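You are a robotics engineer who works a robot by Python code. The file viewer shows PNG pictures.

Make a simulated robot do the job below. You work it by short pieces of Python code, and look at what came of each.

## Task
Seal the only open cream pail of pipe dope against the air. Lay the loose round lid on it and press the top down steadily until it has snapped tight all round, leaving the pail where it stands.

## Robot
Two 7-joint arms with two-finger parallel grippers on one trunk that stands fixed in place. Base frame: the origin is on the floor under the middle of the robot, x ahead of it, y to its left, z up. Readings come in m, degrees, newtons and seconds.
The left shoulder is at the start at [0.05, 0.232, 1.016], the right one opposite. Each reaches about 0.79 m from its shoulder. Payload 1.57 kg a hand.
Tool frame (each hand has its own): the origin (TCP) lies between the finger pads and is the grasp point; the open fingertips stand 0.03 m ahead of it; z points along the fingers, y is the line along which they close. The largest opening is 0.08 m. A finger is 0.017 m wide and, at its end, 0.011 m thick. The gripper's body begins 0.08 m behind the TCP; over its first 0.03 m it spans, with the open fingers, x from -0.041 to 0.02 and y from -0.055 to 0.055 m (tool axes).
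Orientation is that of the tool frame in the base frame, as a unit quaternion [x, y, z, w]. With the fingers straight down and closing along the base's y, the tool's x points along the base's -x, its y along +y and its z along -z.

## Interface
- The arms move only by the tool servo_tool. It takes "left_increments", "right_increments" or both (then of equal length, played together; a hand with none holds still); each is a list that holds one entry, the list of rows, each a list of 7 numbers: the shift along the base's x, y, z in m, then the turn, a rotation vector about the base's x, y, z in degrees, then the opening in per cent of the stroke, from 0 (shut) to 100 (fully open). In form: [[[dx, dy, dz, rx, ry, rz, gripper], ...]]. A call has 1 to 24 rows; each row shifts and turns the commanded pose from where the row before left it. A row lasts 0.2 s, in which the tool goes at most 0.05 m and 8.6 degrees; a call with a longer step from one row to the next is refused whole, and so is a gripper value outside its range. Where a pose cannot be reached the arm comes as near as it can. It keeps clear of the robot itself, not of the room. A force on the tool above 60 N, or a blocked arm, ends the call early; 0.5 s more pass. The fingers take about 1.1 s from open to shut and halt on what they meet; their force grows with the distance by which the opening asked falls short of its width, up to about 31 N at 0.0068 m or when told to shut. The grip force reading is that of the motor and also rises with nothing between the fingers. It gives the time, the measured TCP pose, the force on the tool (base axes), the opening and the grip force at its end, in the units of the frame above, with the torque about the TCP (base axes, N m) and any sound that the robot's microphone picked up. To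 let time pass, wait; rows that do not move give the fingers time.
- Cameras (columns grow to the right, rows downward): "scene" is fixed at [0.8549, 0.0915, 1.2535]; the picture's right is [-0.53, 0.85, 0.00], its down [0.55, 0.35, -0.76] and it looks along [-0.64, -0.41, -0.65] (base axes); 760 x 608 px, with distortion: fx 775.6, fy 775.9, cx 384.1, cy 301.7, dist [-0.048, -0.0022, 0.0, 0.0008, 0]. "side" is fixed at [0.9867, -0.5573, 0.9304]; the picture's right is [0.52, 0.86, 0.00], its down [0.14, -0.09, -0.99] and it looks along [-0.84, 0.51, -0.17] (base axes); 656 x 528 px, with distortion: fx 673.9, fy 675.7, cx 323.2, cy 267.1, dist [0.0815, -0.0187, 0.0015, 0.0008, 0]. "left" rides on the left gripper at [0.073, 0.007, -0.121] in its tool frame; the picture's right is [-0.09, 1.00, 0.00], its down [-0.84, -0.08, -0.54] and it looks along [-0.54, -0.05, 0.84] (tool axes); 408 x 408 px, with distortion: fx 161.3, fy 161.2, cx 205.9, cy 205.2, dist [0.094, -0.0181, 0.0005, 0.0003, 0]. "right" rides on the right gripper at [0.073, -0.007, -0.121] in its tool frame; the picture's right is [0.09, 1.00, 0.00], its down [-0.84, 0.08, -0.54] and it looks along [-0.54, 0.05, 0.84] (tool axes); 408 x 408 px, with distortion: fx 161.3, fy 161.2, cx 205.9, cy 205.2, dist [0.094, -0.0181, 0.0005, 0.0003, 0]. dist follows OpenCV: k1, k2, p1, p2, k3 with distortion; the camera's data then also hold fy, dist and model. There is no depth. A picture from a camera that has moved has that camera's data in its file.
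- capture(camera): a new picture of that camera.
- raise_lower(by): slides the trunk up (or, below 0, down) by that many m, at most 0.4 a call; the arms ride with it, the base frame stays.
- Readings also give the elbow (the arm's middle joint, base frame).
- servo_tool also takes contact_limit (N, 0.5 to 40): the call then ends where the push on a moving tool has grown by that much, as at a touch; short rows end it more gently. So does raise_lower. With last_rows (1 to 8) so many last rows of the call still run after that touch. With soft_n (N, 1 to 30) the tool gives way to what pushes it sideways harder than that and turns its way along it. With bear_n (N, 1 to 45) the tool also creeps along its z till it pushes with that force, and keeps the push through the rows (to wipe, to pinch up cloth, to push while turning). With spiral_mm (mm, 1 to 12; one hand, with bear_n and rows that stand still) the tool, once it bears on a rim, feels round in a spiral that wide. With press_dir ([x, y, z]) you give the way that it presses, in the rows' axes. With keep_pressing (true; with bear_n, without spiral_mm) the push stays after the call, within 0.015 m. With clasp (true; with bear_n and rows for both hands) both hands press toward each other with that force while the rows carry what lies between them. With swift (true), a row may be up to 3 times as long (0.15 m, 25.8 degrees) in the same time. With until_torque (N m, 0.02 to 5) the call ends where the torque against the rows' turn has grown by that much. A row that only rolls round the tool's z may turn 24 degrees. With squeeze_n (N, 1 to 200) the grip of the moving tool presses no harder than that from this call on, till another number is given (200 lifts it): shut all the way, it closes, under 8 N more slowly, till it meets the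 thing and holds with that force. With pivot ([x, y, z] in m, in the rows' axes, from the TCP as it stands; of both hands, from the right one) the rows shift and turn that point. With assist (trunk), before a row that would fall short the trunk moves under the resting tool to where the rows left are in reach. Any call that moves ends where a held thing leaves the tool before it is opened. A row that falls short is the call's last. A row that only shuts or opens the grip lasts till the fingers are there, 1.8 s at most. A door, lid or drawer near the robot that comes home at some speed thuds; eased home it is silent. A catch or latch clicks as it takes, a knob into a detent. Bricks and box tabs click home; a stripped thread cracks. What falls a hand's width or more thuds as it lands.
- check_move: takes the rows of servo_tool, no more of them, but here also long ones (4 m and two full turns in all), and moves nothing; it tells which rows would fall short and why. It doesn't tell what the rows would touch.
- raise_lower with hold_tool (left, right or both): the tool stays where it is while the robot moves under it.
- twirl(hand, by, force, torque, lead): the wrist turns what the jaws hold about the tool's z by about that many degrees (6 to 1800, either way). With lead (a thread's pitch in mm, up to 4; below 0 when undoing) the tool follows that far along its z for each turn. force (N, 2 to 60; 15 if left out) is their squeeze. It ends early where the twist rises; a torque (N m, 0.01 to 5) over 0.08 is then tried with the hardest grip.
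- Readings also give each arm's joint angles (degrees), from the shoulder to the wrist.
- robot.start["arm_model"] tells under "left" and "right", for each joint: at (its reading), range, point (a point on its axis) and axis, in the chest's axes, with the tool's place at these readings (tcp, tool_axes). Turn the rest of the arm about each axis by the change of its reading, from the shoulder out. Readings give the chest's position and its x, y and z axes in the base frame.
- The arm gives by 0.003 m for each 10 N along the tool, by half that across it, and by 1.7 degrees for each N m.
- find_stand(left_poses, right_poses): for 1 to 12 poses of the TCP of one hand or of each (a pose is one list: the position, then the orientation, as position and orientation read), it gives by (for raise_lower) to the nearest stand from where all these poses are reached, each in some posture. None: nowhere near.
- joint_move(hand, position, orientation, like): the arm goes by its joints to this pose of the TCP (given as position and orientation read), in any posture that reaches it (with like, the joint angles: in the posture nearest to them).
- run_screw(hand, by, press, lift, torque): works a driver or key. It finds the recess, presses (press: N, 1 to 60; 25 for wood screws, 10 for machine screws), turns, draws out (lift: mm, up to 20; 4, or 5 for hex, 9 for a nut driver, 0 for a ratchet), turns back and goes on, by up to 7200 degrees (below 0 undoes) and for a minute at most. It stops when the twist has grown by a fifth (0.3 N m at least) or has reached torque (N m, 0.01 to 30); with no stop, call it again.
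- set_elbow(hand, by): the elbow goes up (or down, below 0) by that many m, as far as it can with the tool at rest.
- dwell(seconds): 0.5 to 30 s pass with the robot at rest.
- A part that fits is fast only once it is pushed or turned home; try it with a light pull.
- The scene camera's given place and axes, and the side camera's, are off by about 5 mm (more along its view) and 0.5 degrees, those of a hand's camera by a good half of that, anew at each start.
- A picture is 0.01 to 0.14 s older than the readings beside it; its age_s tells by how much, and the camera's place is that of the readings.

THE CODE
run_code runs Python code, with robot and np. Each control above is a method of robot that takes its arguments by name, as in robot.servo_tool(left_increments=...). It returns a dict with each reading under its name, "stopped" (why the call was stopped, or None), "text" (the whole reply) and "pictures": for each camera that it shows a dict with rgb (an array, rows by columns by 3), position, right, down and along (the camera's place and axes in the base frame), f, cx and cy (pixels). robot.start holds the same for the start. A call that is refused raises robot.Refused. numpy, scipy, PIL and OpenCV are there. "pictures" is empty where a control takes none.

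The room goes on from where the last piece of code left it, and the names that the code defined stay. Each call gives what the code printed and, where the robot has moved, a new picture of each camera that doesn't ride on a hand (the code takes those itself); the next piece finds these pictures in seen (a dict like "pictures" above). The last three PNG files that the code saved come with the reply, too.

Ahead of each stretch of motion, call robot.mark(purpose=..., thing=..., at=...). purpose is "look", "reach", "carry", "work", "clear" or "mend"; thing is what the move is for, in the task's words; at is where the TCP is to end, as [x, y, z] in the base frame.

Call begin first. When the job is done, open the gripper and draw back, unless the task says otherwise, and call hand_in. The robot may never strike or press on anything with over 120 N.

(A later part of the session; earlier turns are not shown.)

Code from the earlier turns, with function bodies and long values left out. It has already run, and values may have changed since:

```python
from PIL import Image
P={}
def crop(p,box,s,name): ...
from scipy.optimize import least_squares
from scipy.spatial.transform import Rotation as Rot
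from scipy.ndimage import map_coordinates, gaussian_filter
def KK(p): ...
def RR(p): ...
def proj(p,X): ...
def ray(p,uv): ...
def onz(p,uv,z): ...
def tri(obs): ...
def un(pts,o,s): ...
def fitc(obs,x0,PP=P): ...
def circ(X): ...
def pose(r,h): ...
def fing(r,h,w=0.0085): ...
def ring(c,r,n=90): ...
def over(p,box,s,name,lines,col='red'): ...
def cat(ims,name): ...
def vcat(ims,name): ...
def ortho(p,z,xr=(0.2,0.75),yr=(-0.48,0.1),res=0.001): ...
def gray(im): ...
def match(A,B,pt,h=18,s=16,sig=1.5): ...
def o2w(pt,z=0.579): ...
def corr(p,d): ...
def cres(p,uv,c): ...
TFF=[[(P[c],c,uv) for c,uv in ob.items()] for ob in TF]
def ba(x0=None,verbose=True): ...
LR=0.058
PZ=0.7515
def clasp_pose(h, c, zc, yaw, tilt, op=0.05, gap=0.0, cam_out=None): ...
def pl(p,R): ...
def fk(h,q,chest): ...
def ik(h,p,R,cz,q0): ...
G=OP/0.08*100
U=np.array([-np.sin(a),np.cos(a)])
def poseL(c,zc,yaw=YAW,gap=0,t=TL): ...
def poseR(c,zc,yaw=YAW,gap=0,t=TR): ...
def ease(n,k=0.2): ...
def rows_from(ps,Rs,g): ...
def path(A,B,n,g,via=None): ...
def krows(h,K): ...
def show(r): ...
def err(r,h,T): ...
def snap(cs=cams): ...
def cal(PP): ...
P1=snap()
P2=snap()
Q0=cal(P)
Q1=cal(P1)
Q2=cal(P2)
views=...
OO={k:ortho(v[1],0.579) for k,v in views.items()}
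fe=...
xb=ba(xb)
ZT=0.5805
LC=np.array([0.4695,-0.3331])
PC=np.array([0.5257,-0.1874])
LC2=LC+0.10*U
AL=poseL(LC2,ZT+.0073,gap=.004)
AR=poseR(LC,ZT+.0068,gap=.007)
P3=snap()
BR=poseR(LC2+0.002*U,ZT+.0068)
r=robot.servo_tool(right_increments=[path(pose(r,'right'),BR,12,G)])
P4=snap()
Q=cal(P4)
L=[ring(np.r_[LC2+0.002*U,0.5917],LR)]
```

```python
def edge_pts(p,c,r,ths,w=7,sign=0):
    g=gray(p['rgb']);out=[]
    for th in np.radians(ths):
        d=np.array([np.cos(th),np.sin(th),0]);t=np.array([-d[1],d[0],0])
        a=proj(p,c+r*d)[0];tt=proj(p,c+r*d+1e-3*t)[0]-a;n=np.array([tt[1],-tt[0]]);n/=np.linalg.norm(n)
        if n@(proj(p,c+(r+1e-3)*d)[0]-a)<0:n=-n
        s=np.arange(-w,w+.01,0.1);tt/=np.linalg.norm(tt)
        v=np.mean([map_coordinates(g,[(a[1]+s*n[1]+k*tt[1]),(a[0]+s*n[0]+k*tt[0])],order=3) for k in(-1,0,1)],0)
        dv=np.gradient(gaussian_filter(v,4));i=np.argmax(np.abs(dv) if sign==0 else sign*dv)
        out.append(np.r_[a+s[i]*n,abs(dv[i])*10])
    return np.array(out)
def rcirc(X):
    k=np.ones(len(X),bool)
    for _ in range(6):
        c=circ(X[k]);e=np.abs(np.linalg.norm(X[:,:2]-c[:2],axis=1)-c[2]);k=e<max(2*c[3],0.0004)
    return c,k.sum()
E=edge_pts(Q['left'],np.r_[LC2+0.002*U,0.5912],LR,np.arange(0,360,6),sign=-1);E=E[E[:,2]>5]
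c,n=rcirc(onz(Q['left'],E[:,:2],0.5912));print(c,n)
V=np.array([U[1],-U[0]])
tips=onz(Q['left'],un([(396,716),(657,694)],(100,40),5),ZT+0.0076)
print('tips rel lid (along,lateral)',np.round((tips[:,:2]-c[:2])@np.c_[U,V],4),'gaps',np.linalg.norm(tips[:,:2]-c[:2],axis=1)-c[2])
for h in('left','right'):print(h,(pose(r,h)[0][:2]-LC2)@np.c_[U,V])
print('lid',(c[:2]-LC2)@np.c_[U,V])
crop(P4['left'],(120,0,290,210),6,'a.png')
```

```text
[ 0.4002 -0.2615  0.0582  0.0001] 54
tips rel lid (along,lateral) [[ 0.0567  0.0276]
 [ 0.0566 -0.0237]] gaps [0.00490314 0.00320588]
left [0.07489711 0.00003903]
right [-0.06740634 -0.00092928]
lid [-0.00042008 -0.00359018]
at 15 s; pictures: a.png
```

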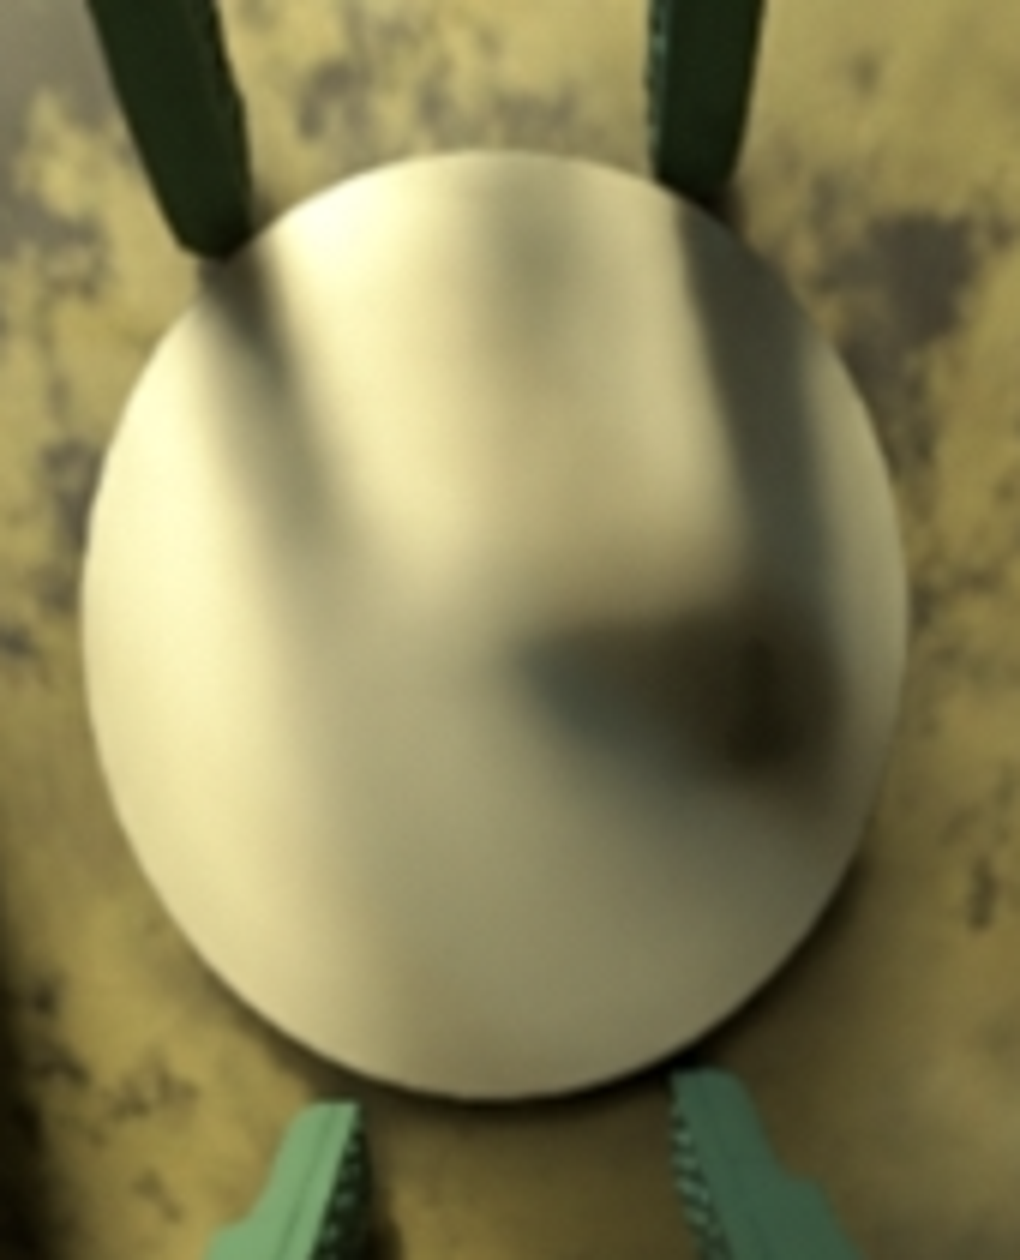

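```python
dl=np.r_[-0.0019*V-0.0035*U,-0.0002];dr=np.array([0,0,-0.0012])
robot.mark(purpose='reach',thing='loose round lid',at=[float(v) for v in pose(r,'left')[0]+dl])
row=lambda d,n,rv=(0,0,0),g=None:[[float(v) for v in np.r_[np.array(d)/n,np.array(rv)/n,G if g is None else g]]]*n
r=robot.servo_tool(left_increments=[row(dl,2)],right_increments=[row(dr,2)]);show(r)
r=robot.servo_tool(left_increments=[row([0,0,0],6)],right_increments=[row([0,0,0],6)],bear_n=8,clasp=True);show(r)
print(r['text'])
S5=r;P5=snap();Q=cal(P5)
crop(P5['left'],(120,0,290,210),5,'a.png');crop(P5['right'],(100,120,340,300),5,'b.png');crop(P5['side'],(170,410,380,528),6,'c.png')
```

```text
stopped: None t 16.2
left [0.3528, -0.205, 0.6139] F [-1.9, 2.2, 3.2] T [0.02, 0.12, -0.05] op 0.0502 g 0.0 q [85.7, -17.2, -102.7, 80.1, -108.8, 66.0, 55.2] elb [0.3233, 0.1266, 0.8715]
right [0.4467, -0.3091, 0.6157] F [1.8, -1.4, 0.9] T [-0.05, -0.03, 0.02] op 0.0501 g 0.3 q [80.1, 56.2, -90.5, 83.7, 100.8, -85.1, -106.0] elb [0.2268, -0.4667, 0.8661]
{"left joints allow a turn about the tool's z of": [230.0, -130.0], "right joints allow a turn about the tool's z of": [280.0, -60.0], 'trunk travel left (down, up)': [-0.065, 0.378], 'chest position': [-0.001, 0.0007, 0.8967]}
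stopped: None t 17.5
left [0.3535, -0.2054, 0.6142] F [-5.3, 6.6, 3.4] T [0.13, 0.15, -0.11] op 0.0501 g 0.4 q [85.6, -17.5, -102.5, 79.4, -108.3, 66.1, 54.6] elb [0.3233, 0.124, 0.8708]
right [0.4468, -0.3087, 0.6144] F [5.6, -5.1, 0.9] T [-0.18, -0.14, 0.05] op 0.0503 g 0.4 q [80.1, 56.4, -90.5, 84.4, 100.3, -84.8, -105.5] elb [0.2271, -0.4655, 0.8644]
{'left_mean force': [-4.59, 5.28, 3.8], 'right_mean force': [4.54, -4.85, -0.11], "left joints allow a turn about the tool's z of": [230.0, -130.0], "right joints allow a turn about the tool's z of": [280.0, -60.0], 'trunk travel left (down, up)': [-0.065, 0.378], 'chest position': [-0.001, 0.0007, 0.8967]}
t: 17.5
left_position: [0.3535, -0.2054, 0.6142]
left_orientation: [0.9, -0.401, 0.156, 0.069]
left_wrist_force: [-5.3, 6.6, 3.4]
left_mean force: [-4.59, 5.28, 3.8]
left_wrist_torque: [0.13, 0.15, -0.11]
left_opening: 0.0501
left_grasp_force: 0.4
left_joint angles: [85.6, -17.5, -102.5, 79.4, -108.3, 66.1, 54.6]
left_elbow: [0.3233, 0.124, 0.8708]
right_position: [0.4468, -0.3087, 0.6144]
right_orientation: [0.905, -0.403, -0.123, -0.053]
right_wrist_force: [5.6, -5.1, 0.9]
right_mean force: [4.54, -4.85, -0.11]
right_wrist_torque: [-0.18, -0.14, 0.05]
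right_opening: 0.0503
right_grasp_force: 0.4
right_joint angles: [80.1, 56.4, -90.5, 84.4, 100.3, -84.8, -105.5]
right_elbow: [0.2271, -0.4655, 0.8644]
left joints allow a turn about the tool's z of: [230.0, -130.0]
right joints allow a turn about the tool's z of: [280.0, -60.0]
trunk travel left (down, up): [-0.065, 0.378]
chest position: [-0.001, 0.0007, 0.8967]
chest axes: [[1.0, 0.0, 0.0002], [0.0, 1.0, -0.0002], [-0.0002, 0.0002, 1.0]]
at 18 s; pictures: scene, side, a.png, b.png, c.png
```

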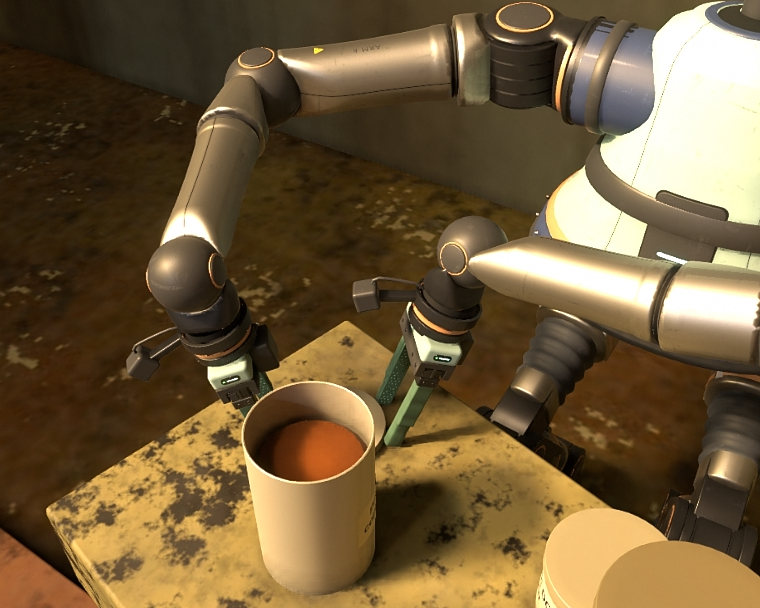

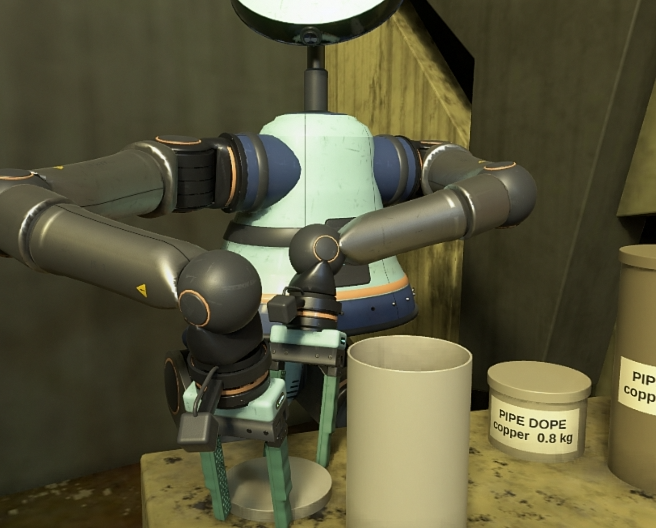

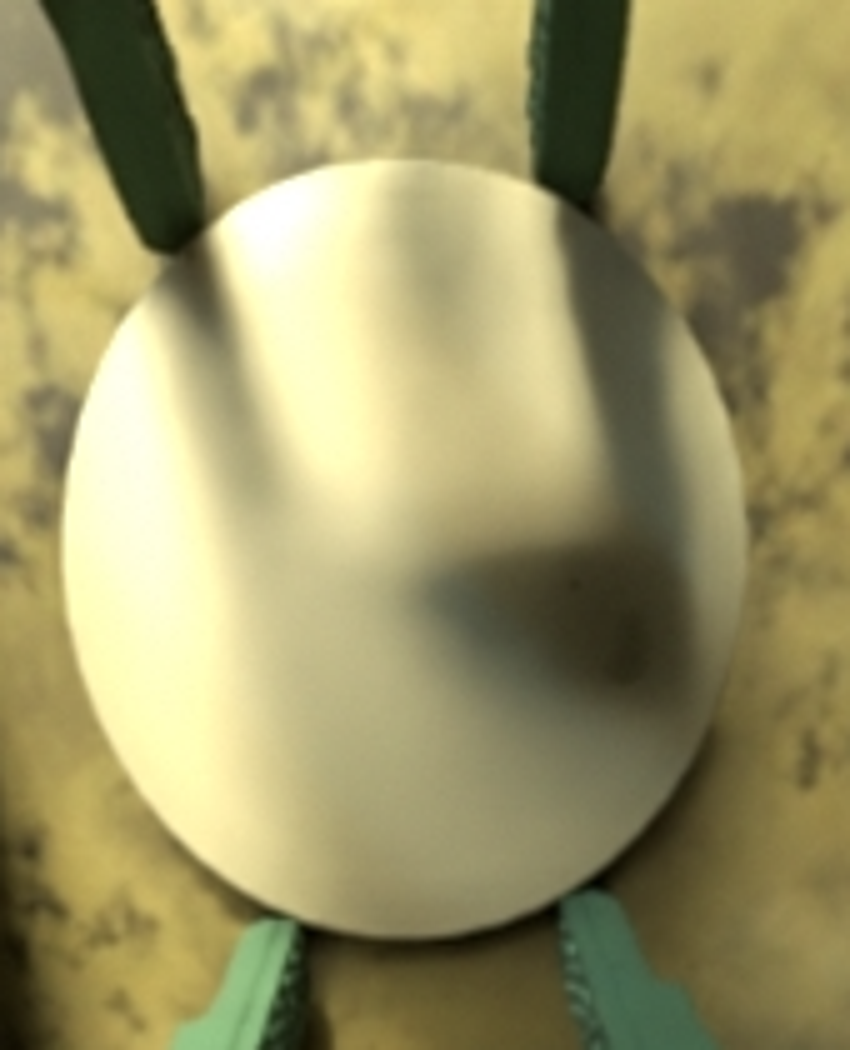

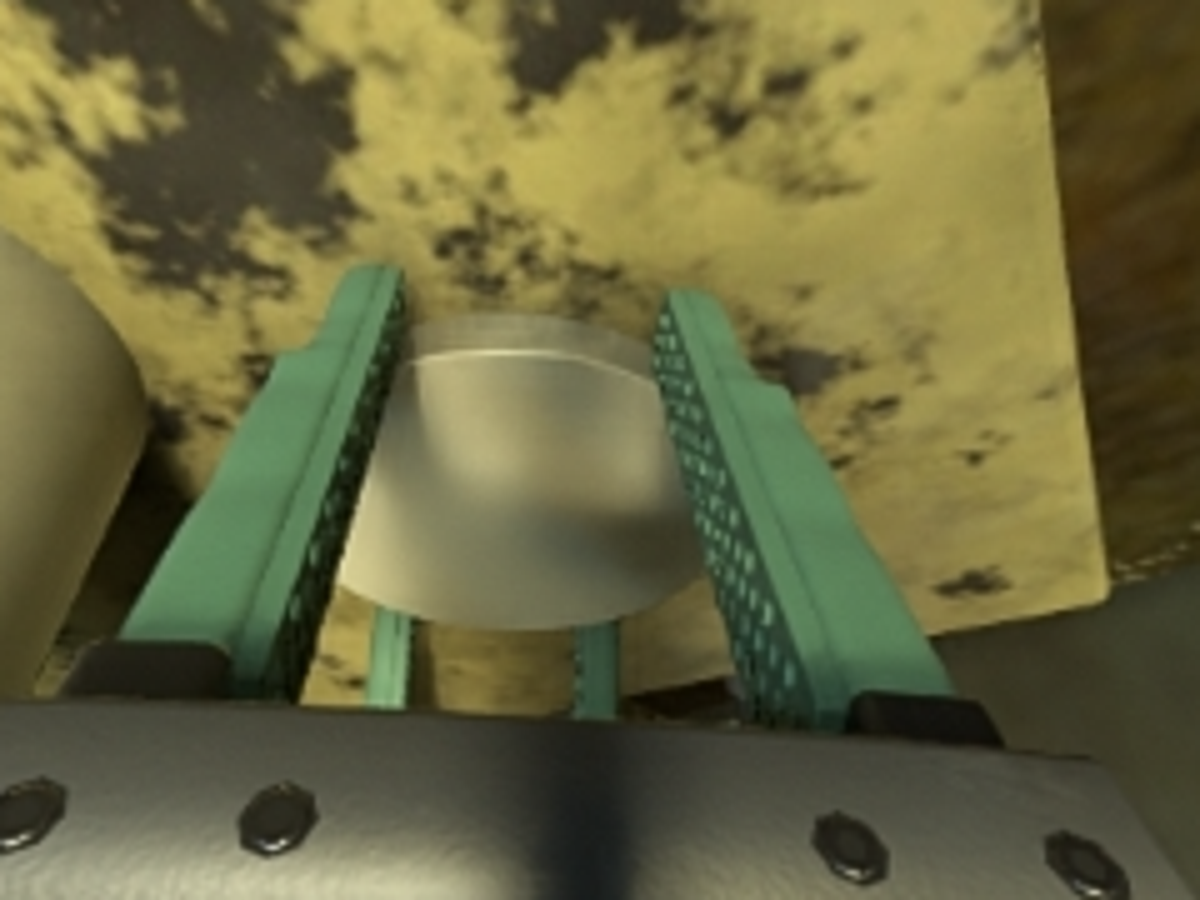

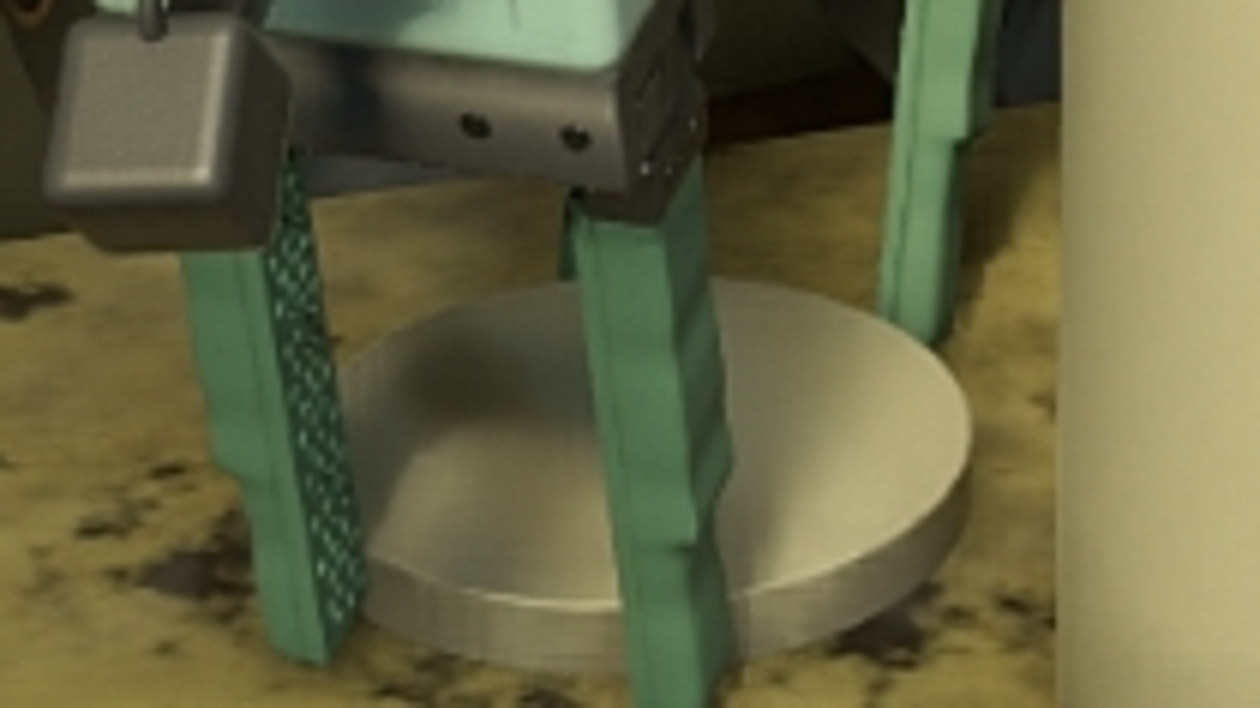

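```python
def lidfit(Q,c0,z):
    E=edge_pts(Q['left'],np.r_[c0,z],LR,np.arange(0,360,6),sign=-1);E=E[E[:,2]>5]
    return rcirc(onz(Q['left'],E[:,:2],z))
c5,n=lidfit(Q,c[:2],0.5912);print(c5,n)
def mid(r):
    pl_,Rl=pose(r,'left');pr,Rr=pose(r,'right')
    a=pl_+Rl.apply([0.0085,0,0.03]);b=pr+Rr.apply([-0.0085,0,0.03]);return (a+b)/2,a-b
print(mid(r))
pv=mid(r)[0]-pose(r,'right')[0]
robot.mark(purpose='carry',thing='loose round lid',at=[float(v) for v in poseR(PC,PZ+0.02,18)[0]])
rows=[[0,0,float(d),0,0,0,G] for d in np.diff(ease(5,0.4))*0.025]
r=robot.servo_tool(left_increments=[rows],right_increments=[rows],bear_n=8,clasp=True,pivot=[float(v) for v in pv]);show(r)
print(mid(r))
S6=r;P6=snap();Q=cal(P6)
print(lidfit(Q,c5[:2],0.5912+0.025))
crop(P6['left'],(120,0,290,210),5,'a.png');crop(P6['right'],(100,120,340,300),5,'b.png');crop(P6['side'],(170,400,380,528),6,'c.png')
```

```text
[ 0.3993 -0.2599  0.0582  0.0001] 53
(array([ 0.4007681 , -0.25779208,  0.58826865]), array([-0.07030239,  0.07791808,  0.00106963]))
stopped: None t 18.9
left [0.3536, -0.2069, 0.636] F [-4.1, 5.9, -0.2] T [0.13, 0.13, -0.03] op 0.0502 g 1.0 q [87.9, -17.3, -100.2, 80.4, -106.3, 68.4, 54.3] elb [0.3255, 0.1275, 0.8822]
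right [0.4459, -0.3091, 0.6392] F [5.0, -5.3, 0.5] T [-0.13, -0.13, 0.09] op 0.0504 g 0.5 q [82.2, 57.0, -89.1, 85.4, 101.1, -88.0, -104.4] elb [0.2281, -0.4736, 0.8704]
{"left joints allow a turn about the tool's z of": [220.0, -130.0], "right joints allow a turn about the tool's z of": [280.0, -60.0], 'trunk travel left (down, up)': [-0.065, 0.378], 'chest position': [-0.0009, 0.0006, 0.8966]}
(array([ 0.40033128, -0.25870972,  0.61155192]), array([-0.06922806,  0.07694405, -0.00199699]))
(array([ 0.3994, -0.2584,  0.0576,  0.0002]), np.int64(48))
at 19 s; pictures: scene, side, a.png, b.png, c.png
```

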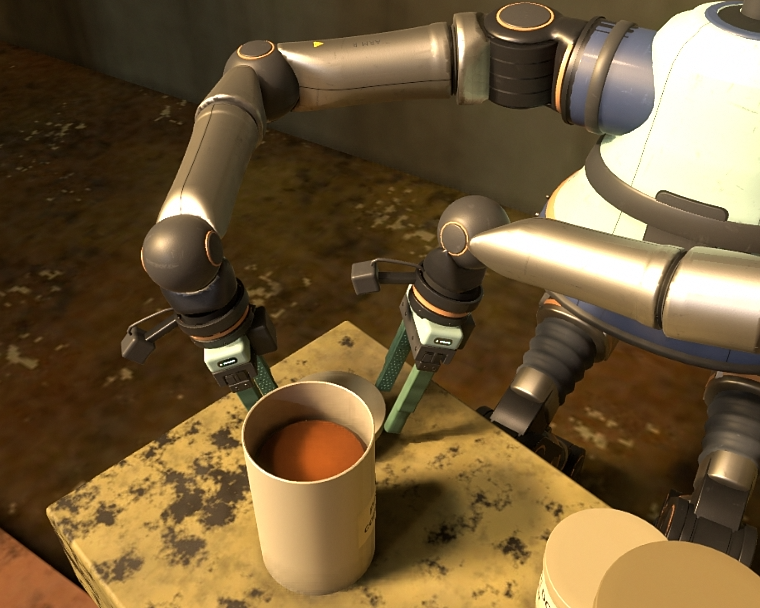

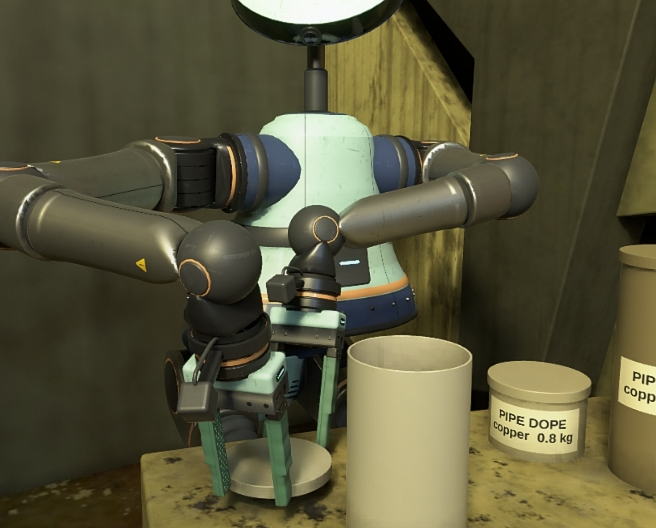

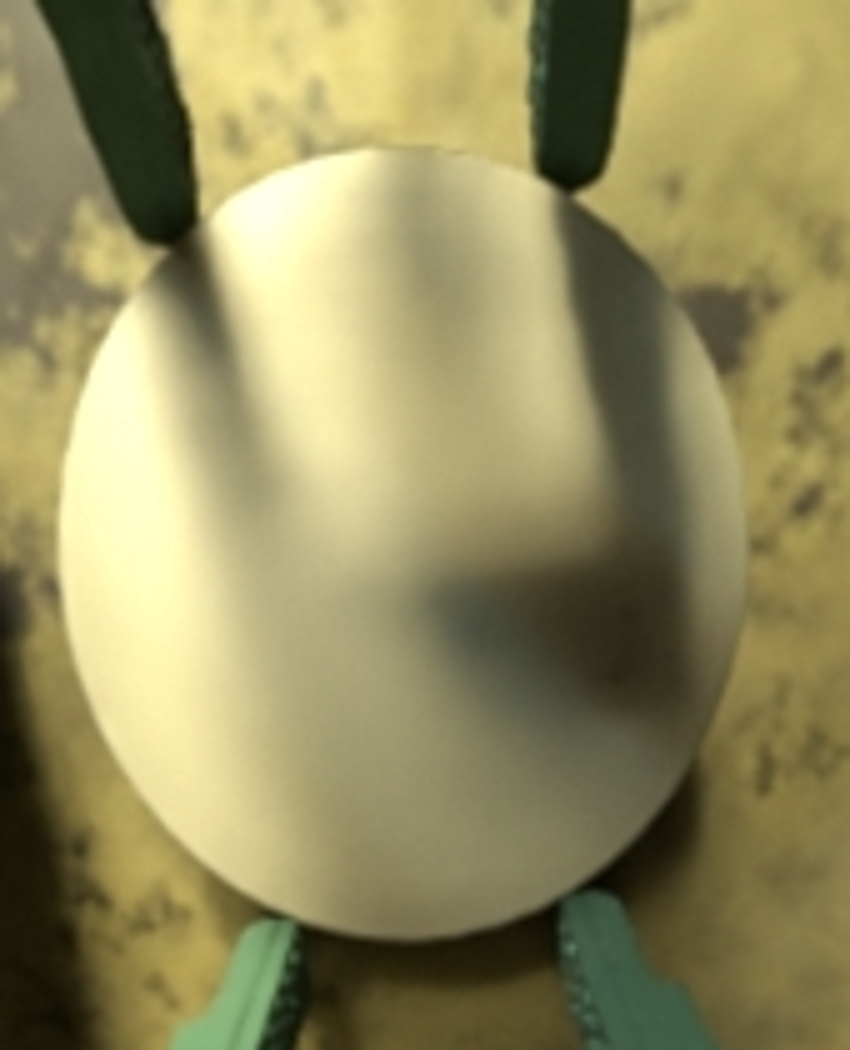

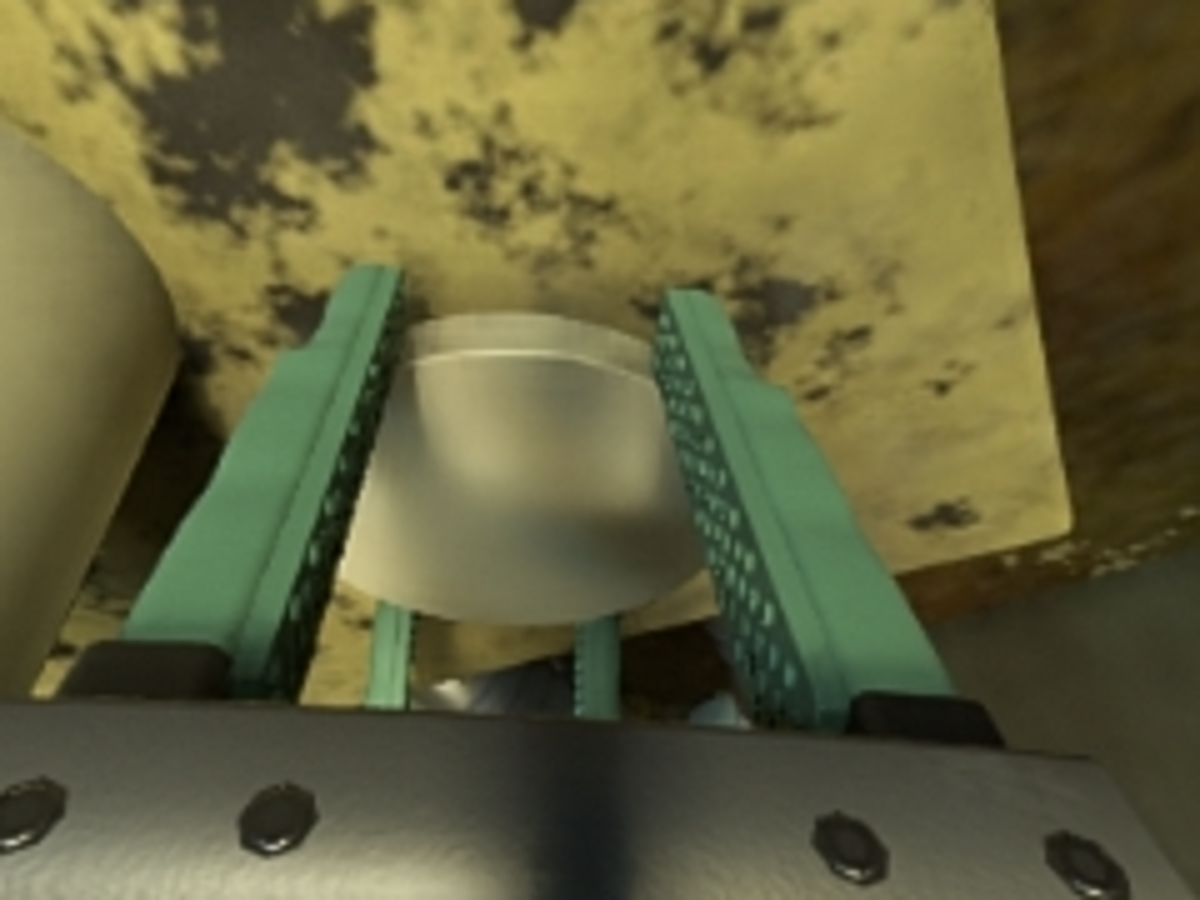

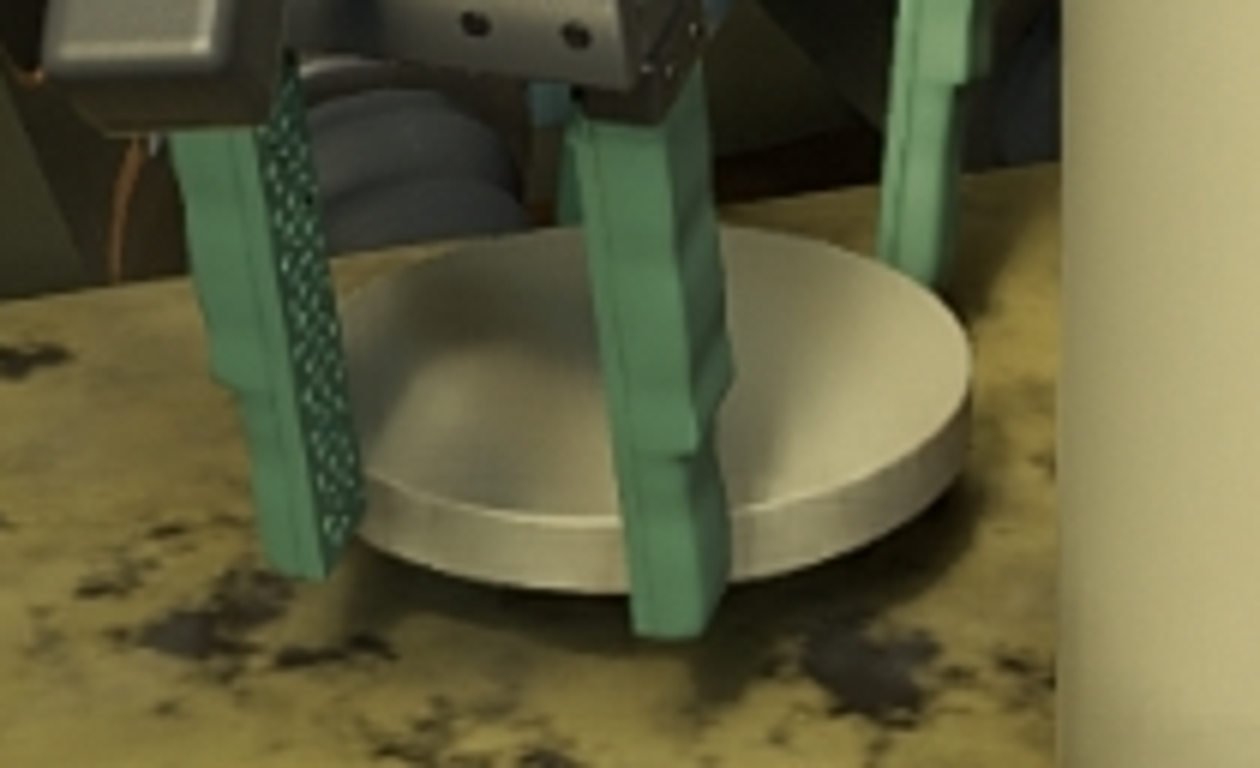

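```python
from scipy.interpolate import BSpline
m0=mid(r)[0];goal=np.r_[PC,0.775];d=goal-m0
cp=np.array([m0,[m0[0],m0[1],0.70],[m0[0],m0[1],0.78],np.r_[m0[:2]+0.45*d[:2],0.792],np.r_[m0[:2]+0.9*d[:2],0.786],goal])
sp=BSpline([0,0,0,0,1/3,2/3,1,1,1,1],cp,3);tt=np.linspace(0,1,1000);X=sp(tt);sl=np.r_[0,np.cumsum(np.linalg.norm(np.diff(X,axis=0),axis=1))]
ps=sp(np.interp(ease(24,0.17)*sl[-1],sl,tt))
hf=np.linalg.norm(ps[:,:2]-m0[:2],axis=1)/np.linalg.norm(d[:2])
lev=np.minimum(1,np.arange(25)/10)
ax=np.cross(np.r_[U,0],[0,0,1])  # positive turn raises the left side
Rs=[Rot.from_euler('z',-22*h,degrees=True)*Rot.from_rotvec(ax*np.radians(1.5)*l) for h,l in zip(hf,lev)]
print(np.round(np.c_[ps,np.linalg.norm(ps[:,:2]-PC,axis=1)-0.1135],3))
print(Rs[10].apply(np.r_[U,0]))
def expl(h):
    p,R=pose(r,h);return rows_from([q+Ri.apply(p-m0) for q,Ri in zip(ps,Rs)],[Ri*R for Ri in Rs],G)
print(robot.check_move(left_increments=[expl('left')],right_increments=[expl('right')])['text'])
carry=rows_from(ps,Rs,G)
```

```text
[[ 0.4   -0.259  0.612  0.031]
 [ 0.4   -0.259  0.613  0.031]
 [ 0.4   -0.259  0.619  0.031]
 [ 0.4   -0.259  0.628  0.031]
 [ 0.4   -0.259  0.641  0.031]
 [ 0.4   -0.259  0.656  0.031]
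 [ 0.4   -0.259  0.671  0.031]
 [ 0.401 -0.259  0.685  0.03 ]
 [ 0.401 -0.258  0.7    0.03 ]
 [ 0.402 -0.258  0.715  0.029]
 [ 0.403 -0.257  0.73   0.028]
 [ 0.405 -0.256  0.745  0.026]
 [ 0.409 -0.254  0.759  0.021]
 [ 0.415 -0.25   0.772  0.013]
 [ 0.425 -0.244  0.781  0.002]
 [ 0.438 -0.237  0.786 -0.012]
 [ 0.45  -0.23   0.788 -0.027]
 [ 0.463 -0.223  0.789 -0.042]
 [ 0.476 -0.215  0.788 -0.057]
 [ 0.489 -0.208  0.787 -0.072]
 [ 0.502 -0.201  0.785 -0.086]
 [ 0.513 -0.195  0.782 -0.099]
 [ 0.52  -0.19   0.779 -0.107]
 [ 0.524 -0.188  0.776 -0.112]
 [ 0.526 -0.187  0.775 -0.114]]
[-0.66320632  0.7479787   0.02617695]
every row is in reach
at 19 s; pictures: scene, side
```

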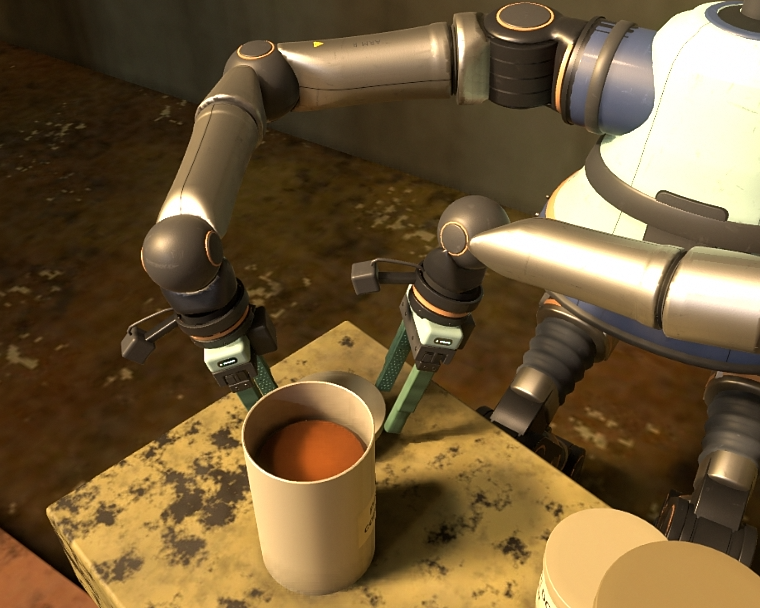

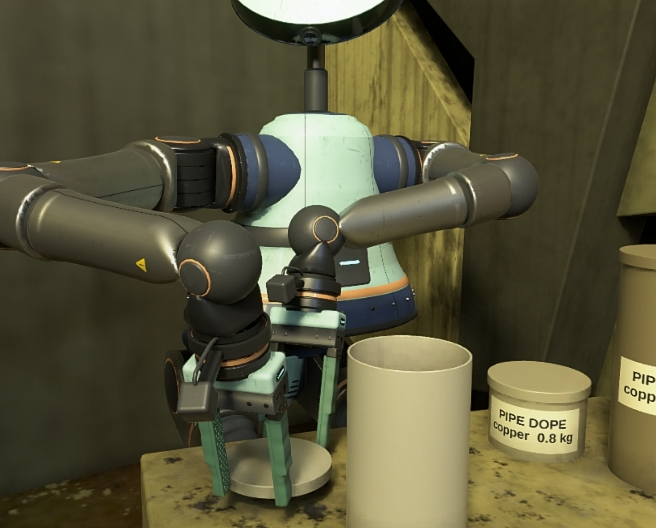

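```python
pv=mid(r)[0]-pose(r,'right')[0]
robot.mark(purpose='carry',thing='loose round lid',at=[float(v) for v in poseR(PC,0.775,20)[0]])
r=robot.servo_tool(left_increments=[carry],right_increments=[carry],bear_n=9,clasp=True,pivot=[float(v) for v in pv]);show(r)
print(mid(r))
S7=r;P7=snap();Q=cal(P7)
crop(P7['scene'],(200,320,420,520),5,'a.png');crop(P7['side'],(310,280,510,400),6,'b.png')
cat([over(P7['left'],(100,0,310,230),3,None,[]),over(P7['right'],(100,70,320,300),3,None,[])],'c.png')
```

```text
stopped: None t 24.1
left [0.5021, -0.1228, 0.802] F [-4.0, 7.9, 0.1] T [0.18, 0.12, -0.18] op 0.0502 g 1.8 q [98.3, -6.9, -79.8, 55.5, -86.4, 84.5, -6.5] elb [0.3366, 0.1774, 0.9405]
right [0.5479, -0.2533, 0.8008] F [4.5, -7.5, -1.7] T [-0.17, -0.13, -0.05] op 0.0503 g 1.5 q [96.9, 34.2, -79.6, 53.3, 103.6, -104.6, -85.9] elb [0.3046, -0.3805, 0.9277]
{"left joints allow a turn about the tool's z of": [160.0, -180.0], "right joints allow a turn about the tool's z of": [260.0, -80.0], 'trunk travel left (down, up)': [-0.065, 0.378], 'chest position': [-0.0008, 0.0006, 0.8967]}
(array([ 0.52505439, -0.18821946,  0.77532944]), array([-0.03404714,  0.09837537,  0.00143333]))
at 24 s; pictures: scene, side, a.png, b.png, c.png
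```

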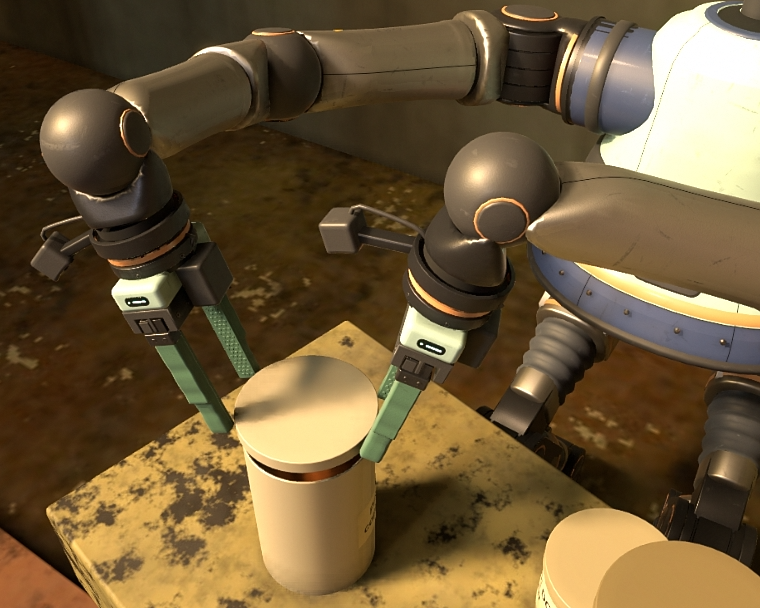

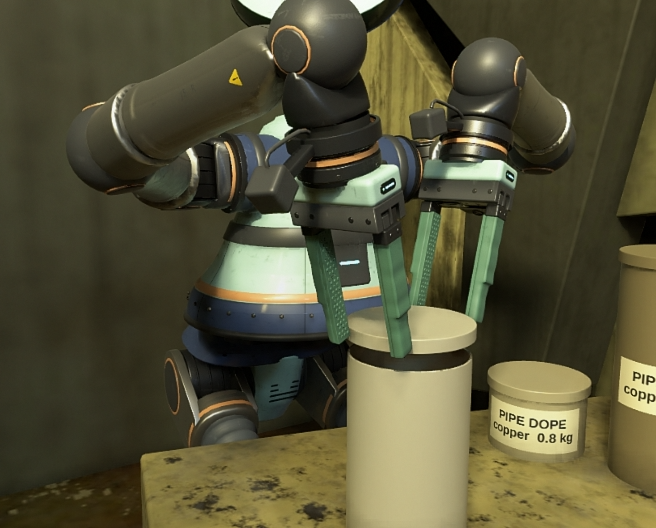

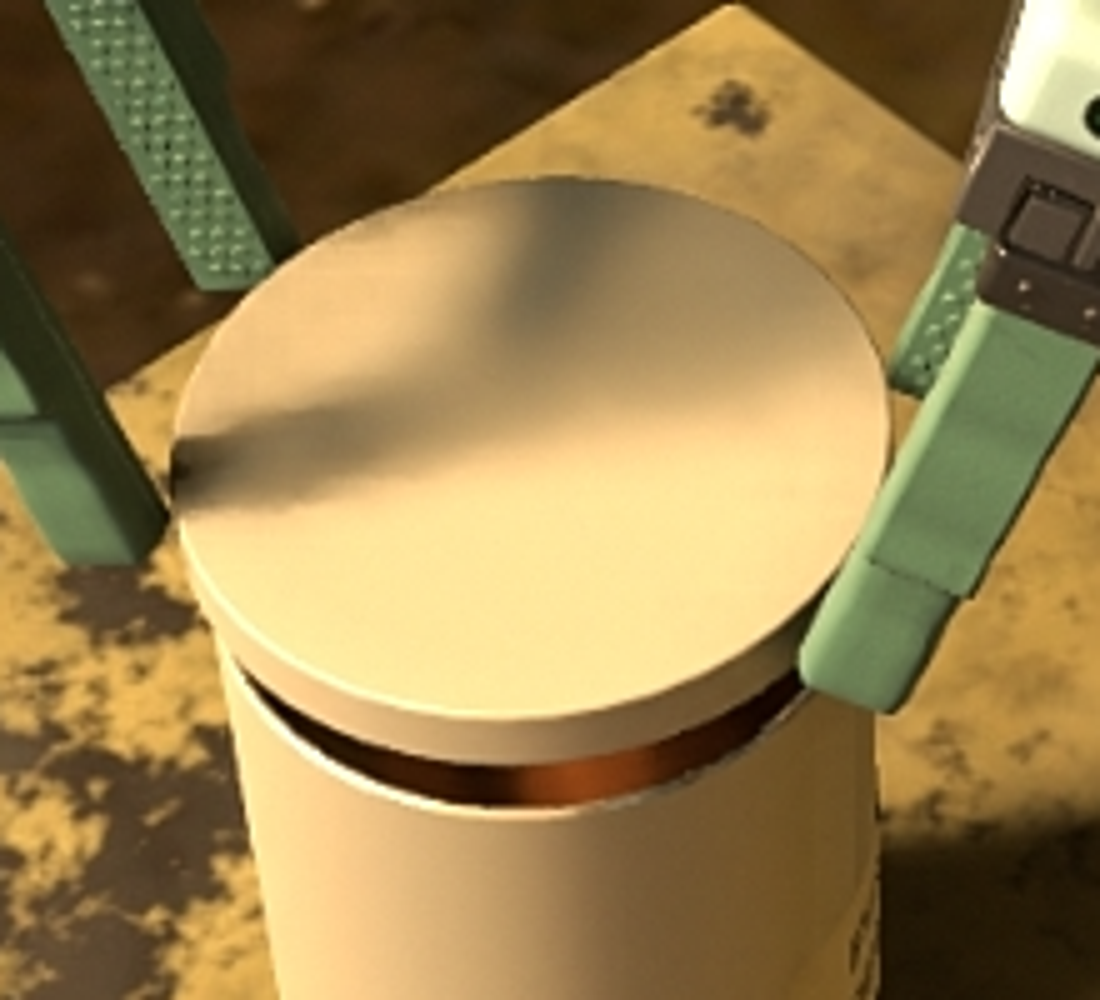

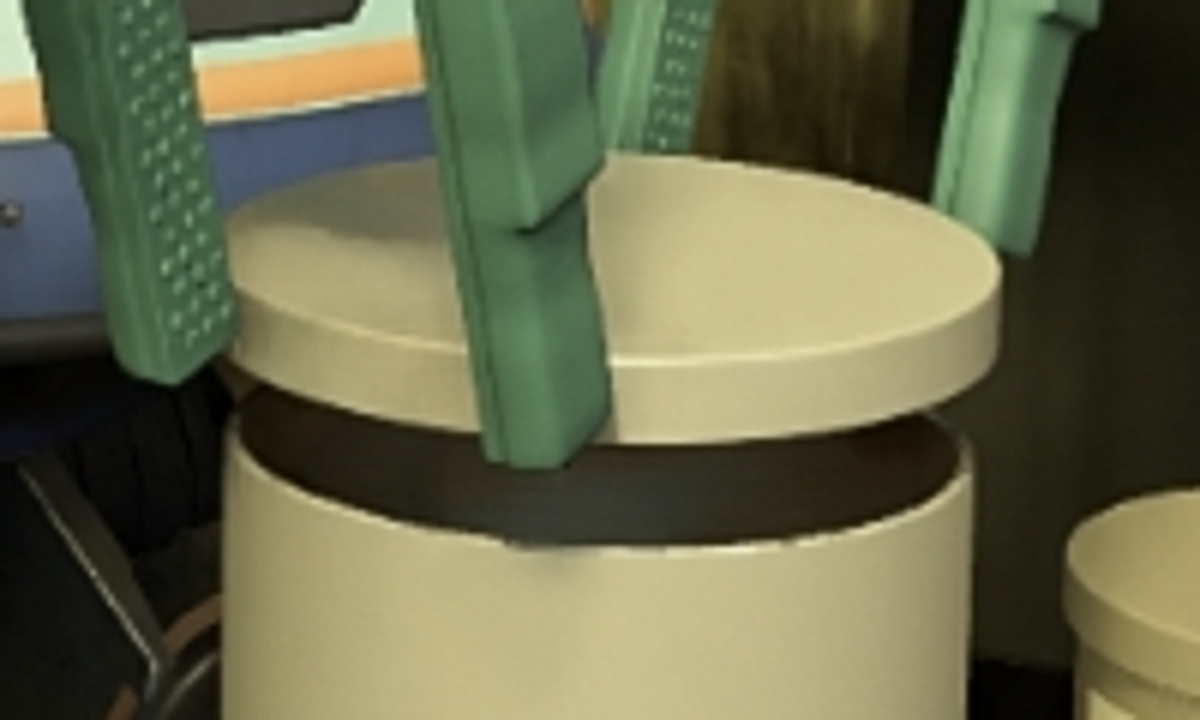

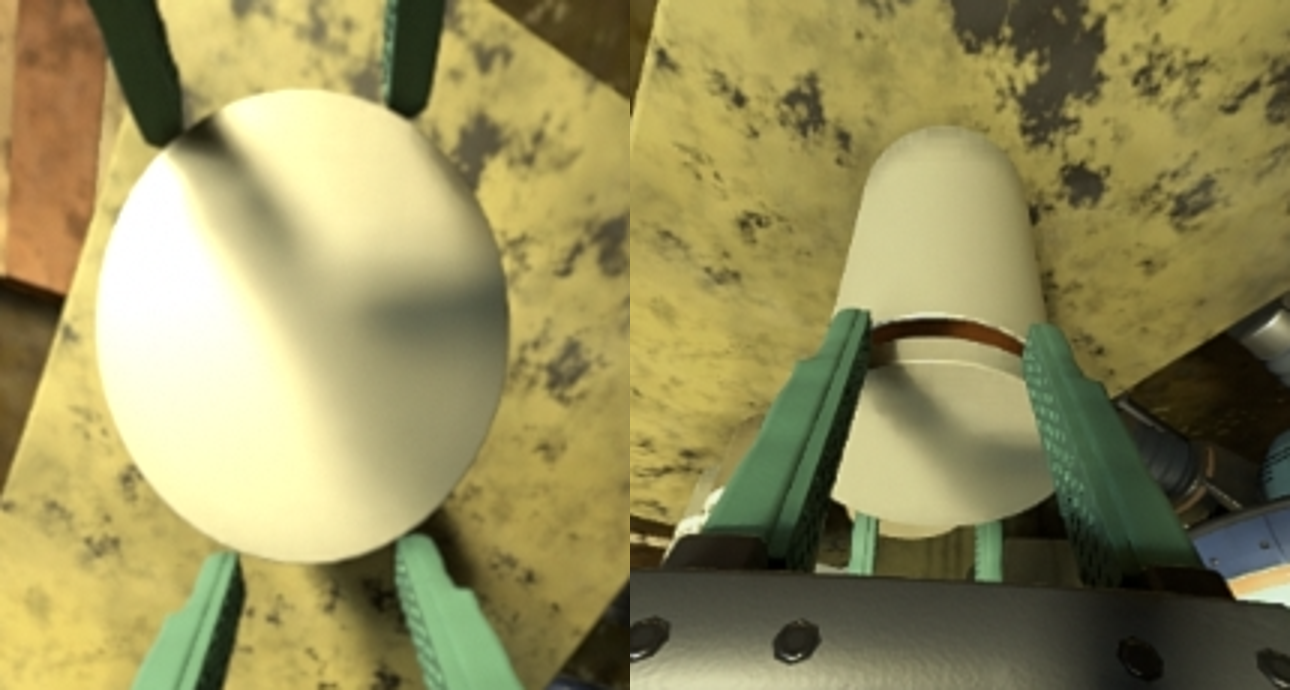

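```python
def basis(tx,ty):
    n=np.array([-tx,-ty,1.]);n/=np.linalg.norm(n);e1=np.cross([0,1,0],n);e1/=np.linalg.norm(e1);return e1,np.cross(n,e1),n
def cpts(x,r,dz,th):
    e1,e2,n=basis(x[3],x[4]);return x[:3]+n*dz+r*(np.cos(th)[:,None]*e1+np.sin(th)[:,None]*e2)
TH=np.linspace(0,2*np.pi,721)
def dist_to(p,uv,x,r,dz):
    C=proj(p,cpts(x,r,dz,TH));i=np.linalg.norm(uv[:,None]-C[None,:-1],axis=2).argmin(1)
    t=C[i+1]-C[i];t/=np.linalg.norm(t,axis=1)[:,None];d=uv-C[i];return d[:,0]*t[:,1]-d[:,1]*t[:,0]
def refine(p,x,r,dz,ths,w=2.0,sign=0):
    g=p['rgb'].astype(float);out=[]
    for th in np.radians(ths):
        a,b=proj(p,cpts(x,r,dz,np.array([th,th+.01])));t=(b-a)/np.linalg.norm(b-a);n=np.array([t[1],-t[0]])
        if n@(proj(p,cpts(x,r+.001,dz,np.array([th])))[0]-a)<0:n=-n
        s=np.arange(-w,w+.01,0.1)
        x0,y0=int(a[0])-10,int(a[1])-10;sub=g[y0:y0+21,x0:x0+21]
        v=np.array([np.mean([map_coordinates(sub[...,ch],[a[1]-y0+s*n[1]+k*t[1],a[0]-x0+s*n[0]+k*t[0]],order=3) for k in(-1,0,1)],0) for ch in range(3)])
        dv=np.gradient(v,axis=1);m=np.linalg.norm(dv,axis=0) if sign==0 else sign*dv.sum(0)/1.73
        i=m.argmax()
        if 1<i<len(s)-2 and m[i]*10>12: out.append(a+s[i]*n)
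    return np.array(out).reshape(-1,2)
Q0=cal(P)
xr=np.r_[PC,0.7516,0,0]
az={c:np.degrees(np.arctan2(*(Q0[c]['position'][:2]-PC)[::-1])) for c in('scene','side')};print(az)
# rim: outer silhouette (far half + sides) and bright near edge
ER={c:refine(Q0[c],xr,0.055,0,np.arange(0,360,4),sign=-1) for c in az}
def fr(v): return np.concatenate([dist_to(Q0[c],ER[c]-v[4+2*i:6+2*i],np.r_[v[:3],0,0],v[3],0) for i,c in enumerate(az)]+[v[4:]*0.5])
s=least_squares(fr,np.r_[xr[:3],0.055,0,0,0,0],x_scale=[1e-3]*4+[1]*4,loss='soft_l1',f_scale=0.3);vr=s.x;print('rim',np.round(vr,4),s.fun.std())
off={c:vr[4+2*i:6+2*i] for i,c in enumerate(az)}
man={'scene':(un([(170,480),(200,365),(300,250),(420,197),(570,176),(720,207),(830,283),(888,420),(860,530),(780,632),(650,697),(500,717),(350,688),(240,620)],(200,320),5),un([(250,672),(340,732),(500,766),(640,750),(750,702)],(200,320),5)),
'side':(un([(240,208),(320,177),(420,157),(700,158),(850,180),(950,215),(1000,268),(940,322),(800,356),(650,365),(440,345),(330,318),(250,283)],(310,280),6),un([(270,380),(360,412),(460,432),(650,444),(800,436),(920,410),(980,378)],(310,280),6))}
def fitlid(Q,obs,x0):
    def f(v): return np.concatenate([np.r_[dist_to(Q[c],obs[c][0]-off[c],v,v[5],0),dist_to(Q[c],obs[c][1]-off[c],v,v[5],-v[6])] for c in obs])
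    s=least_squares(f,x0,x_scale=[1e-3]*3+[.02]*2+[1e-3]*2,loss='soft_l1',f_scale=0.3);return s.x,s.fun.std()
xl,e=fitlid(Q,man,np.r_[PC,0.779,0,0,0.058,0.0115]);print('manual',np.round(xl,4),e)
def autolid(Q,x,ws=(2,1.5)):
    for w in ws:
        obs={}
        for c in az:
            far=az[c]+np.arange(80,281,4);near=az[c]+np.arange(-68,69,4)
            obs[c]=(refine(Q[c],x,x[5],0,far,w),refine(Q[c],x,x[5],-x[6],near,w))
        x,e=fitlid(Q,obs,x)
    return x,e
xl2,e=autolid(Q,xl);print('auto',np.round(xl2,4),e)
def lidlines(x): return [cpts(x,x[5],0,TH[::6]),cpts(x,x[5],-x[6],TH[::6])]
L=lidlines(xl2)+[ring(vr[:3],vr[3])]
over(Q['scene'],(220,340,400,500),6,'a.png',L);over(Q['side'],(330,290,490,390),8,'b.png',L)
```

```text
{'scene': np.float64(40.609824398579015), 'side': np.float64(-38.52555643610731)}
rim [ 0.5258 -0.1877  0.7489  0.0551 -0.2266 -1.9475 -0.0668 -3.1583] 0.25889722571896023
manual [ 0.5258 -0.1873  0.7778 -0.0079  0.0081  0.0577  0.0119] 0.39802778669683525
auto [ 0.525  -0.1882  0.7746  0.0065  0.0153  0.0584  0.0121] 0.8624777855959569
at 24 s; pictures: a.png, b.png
```

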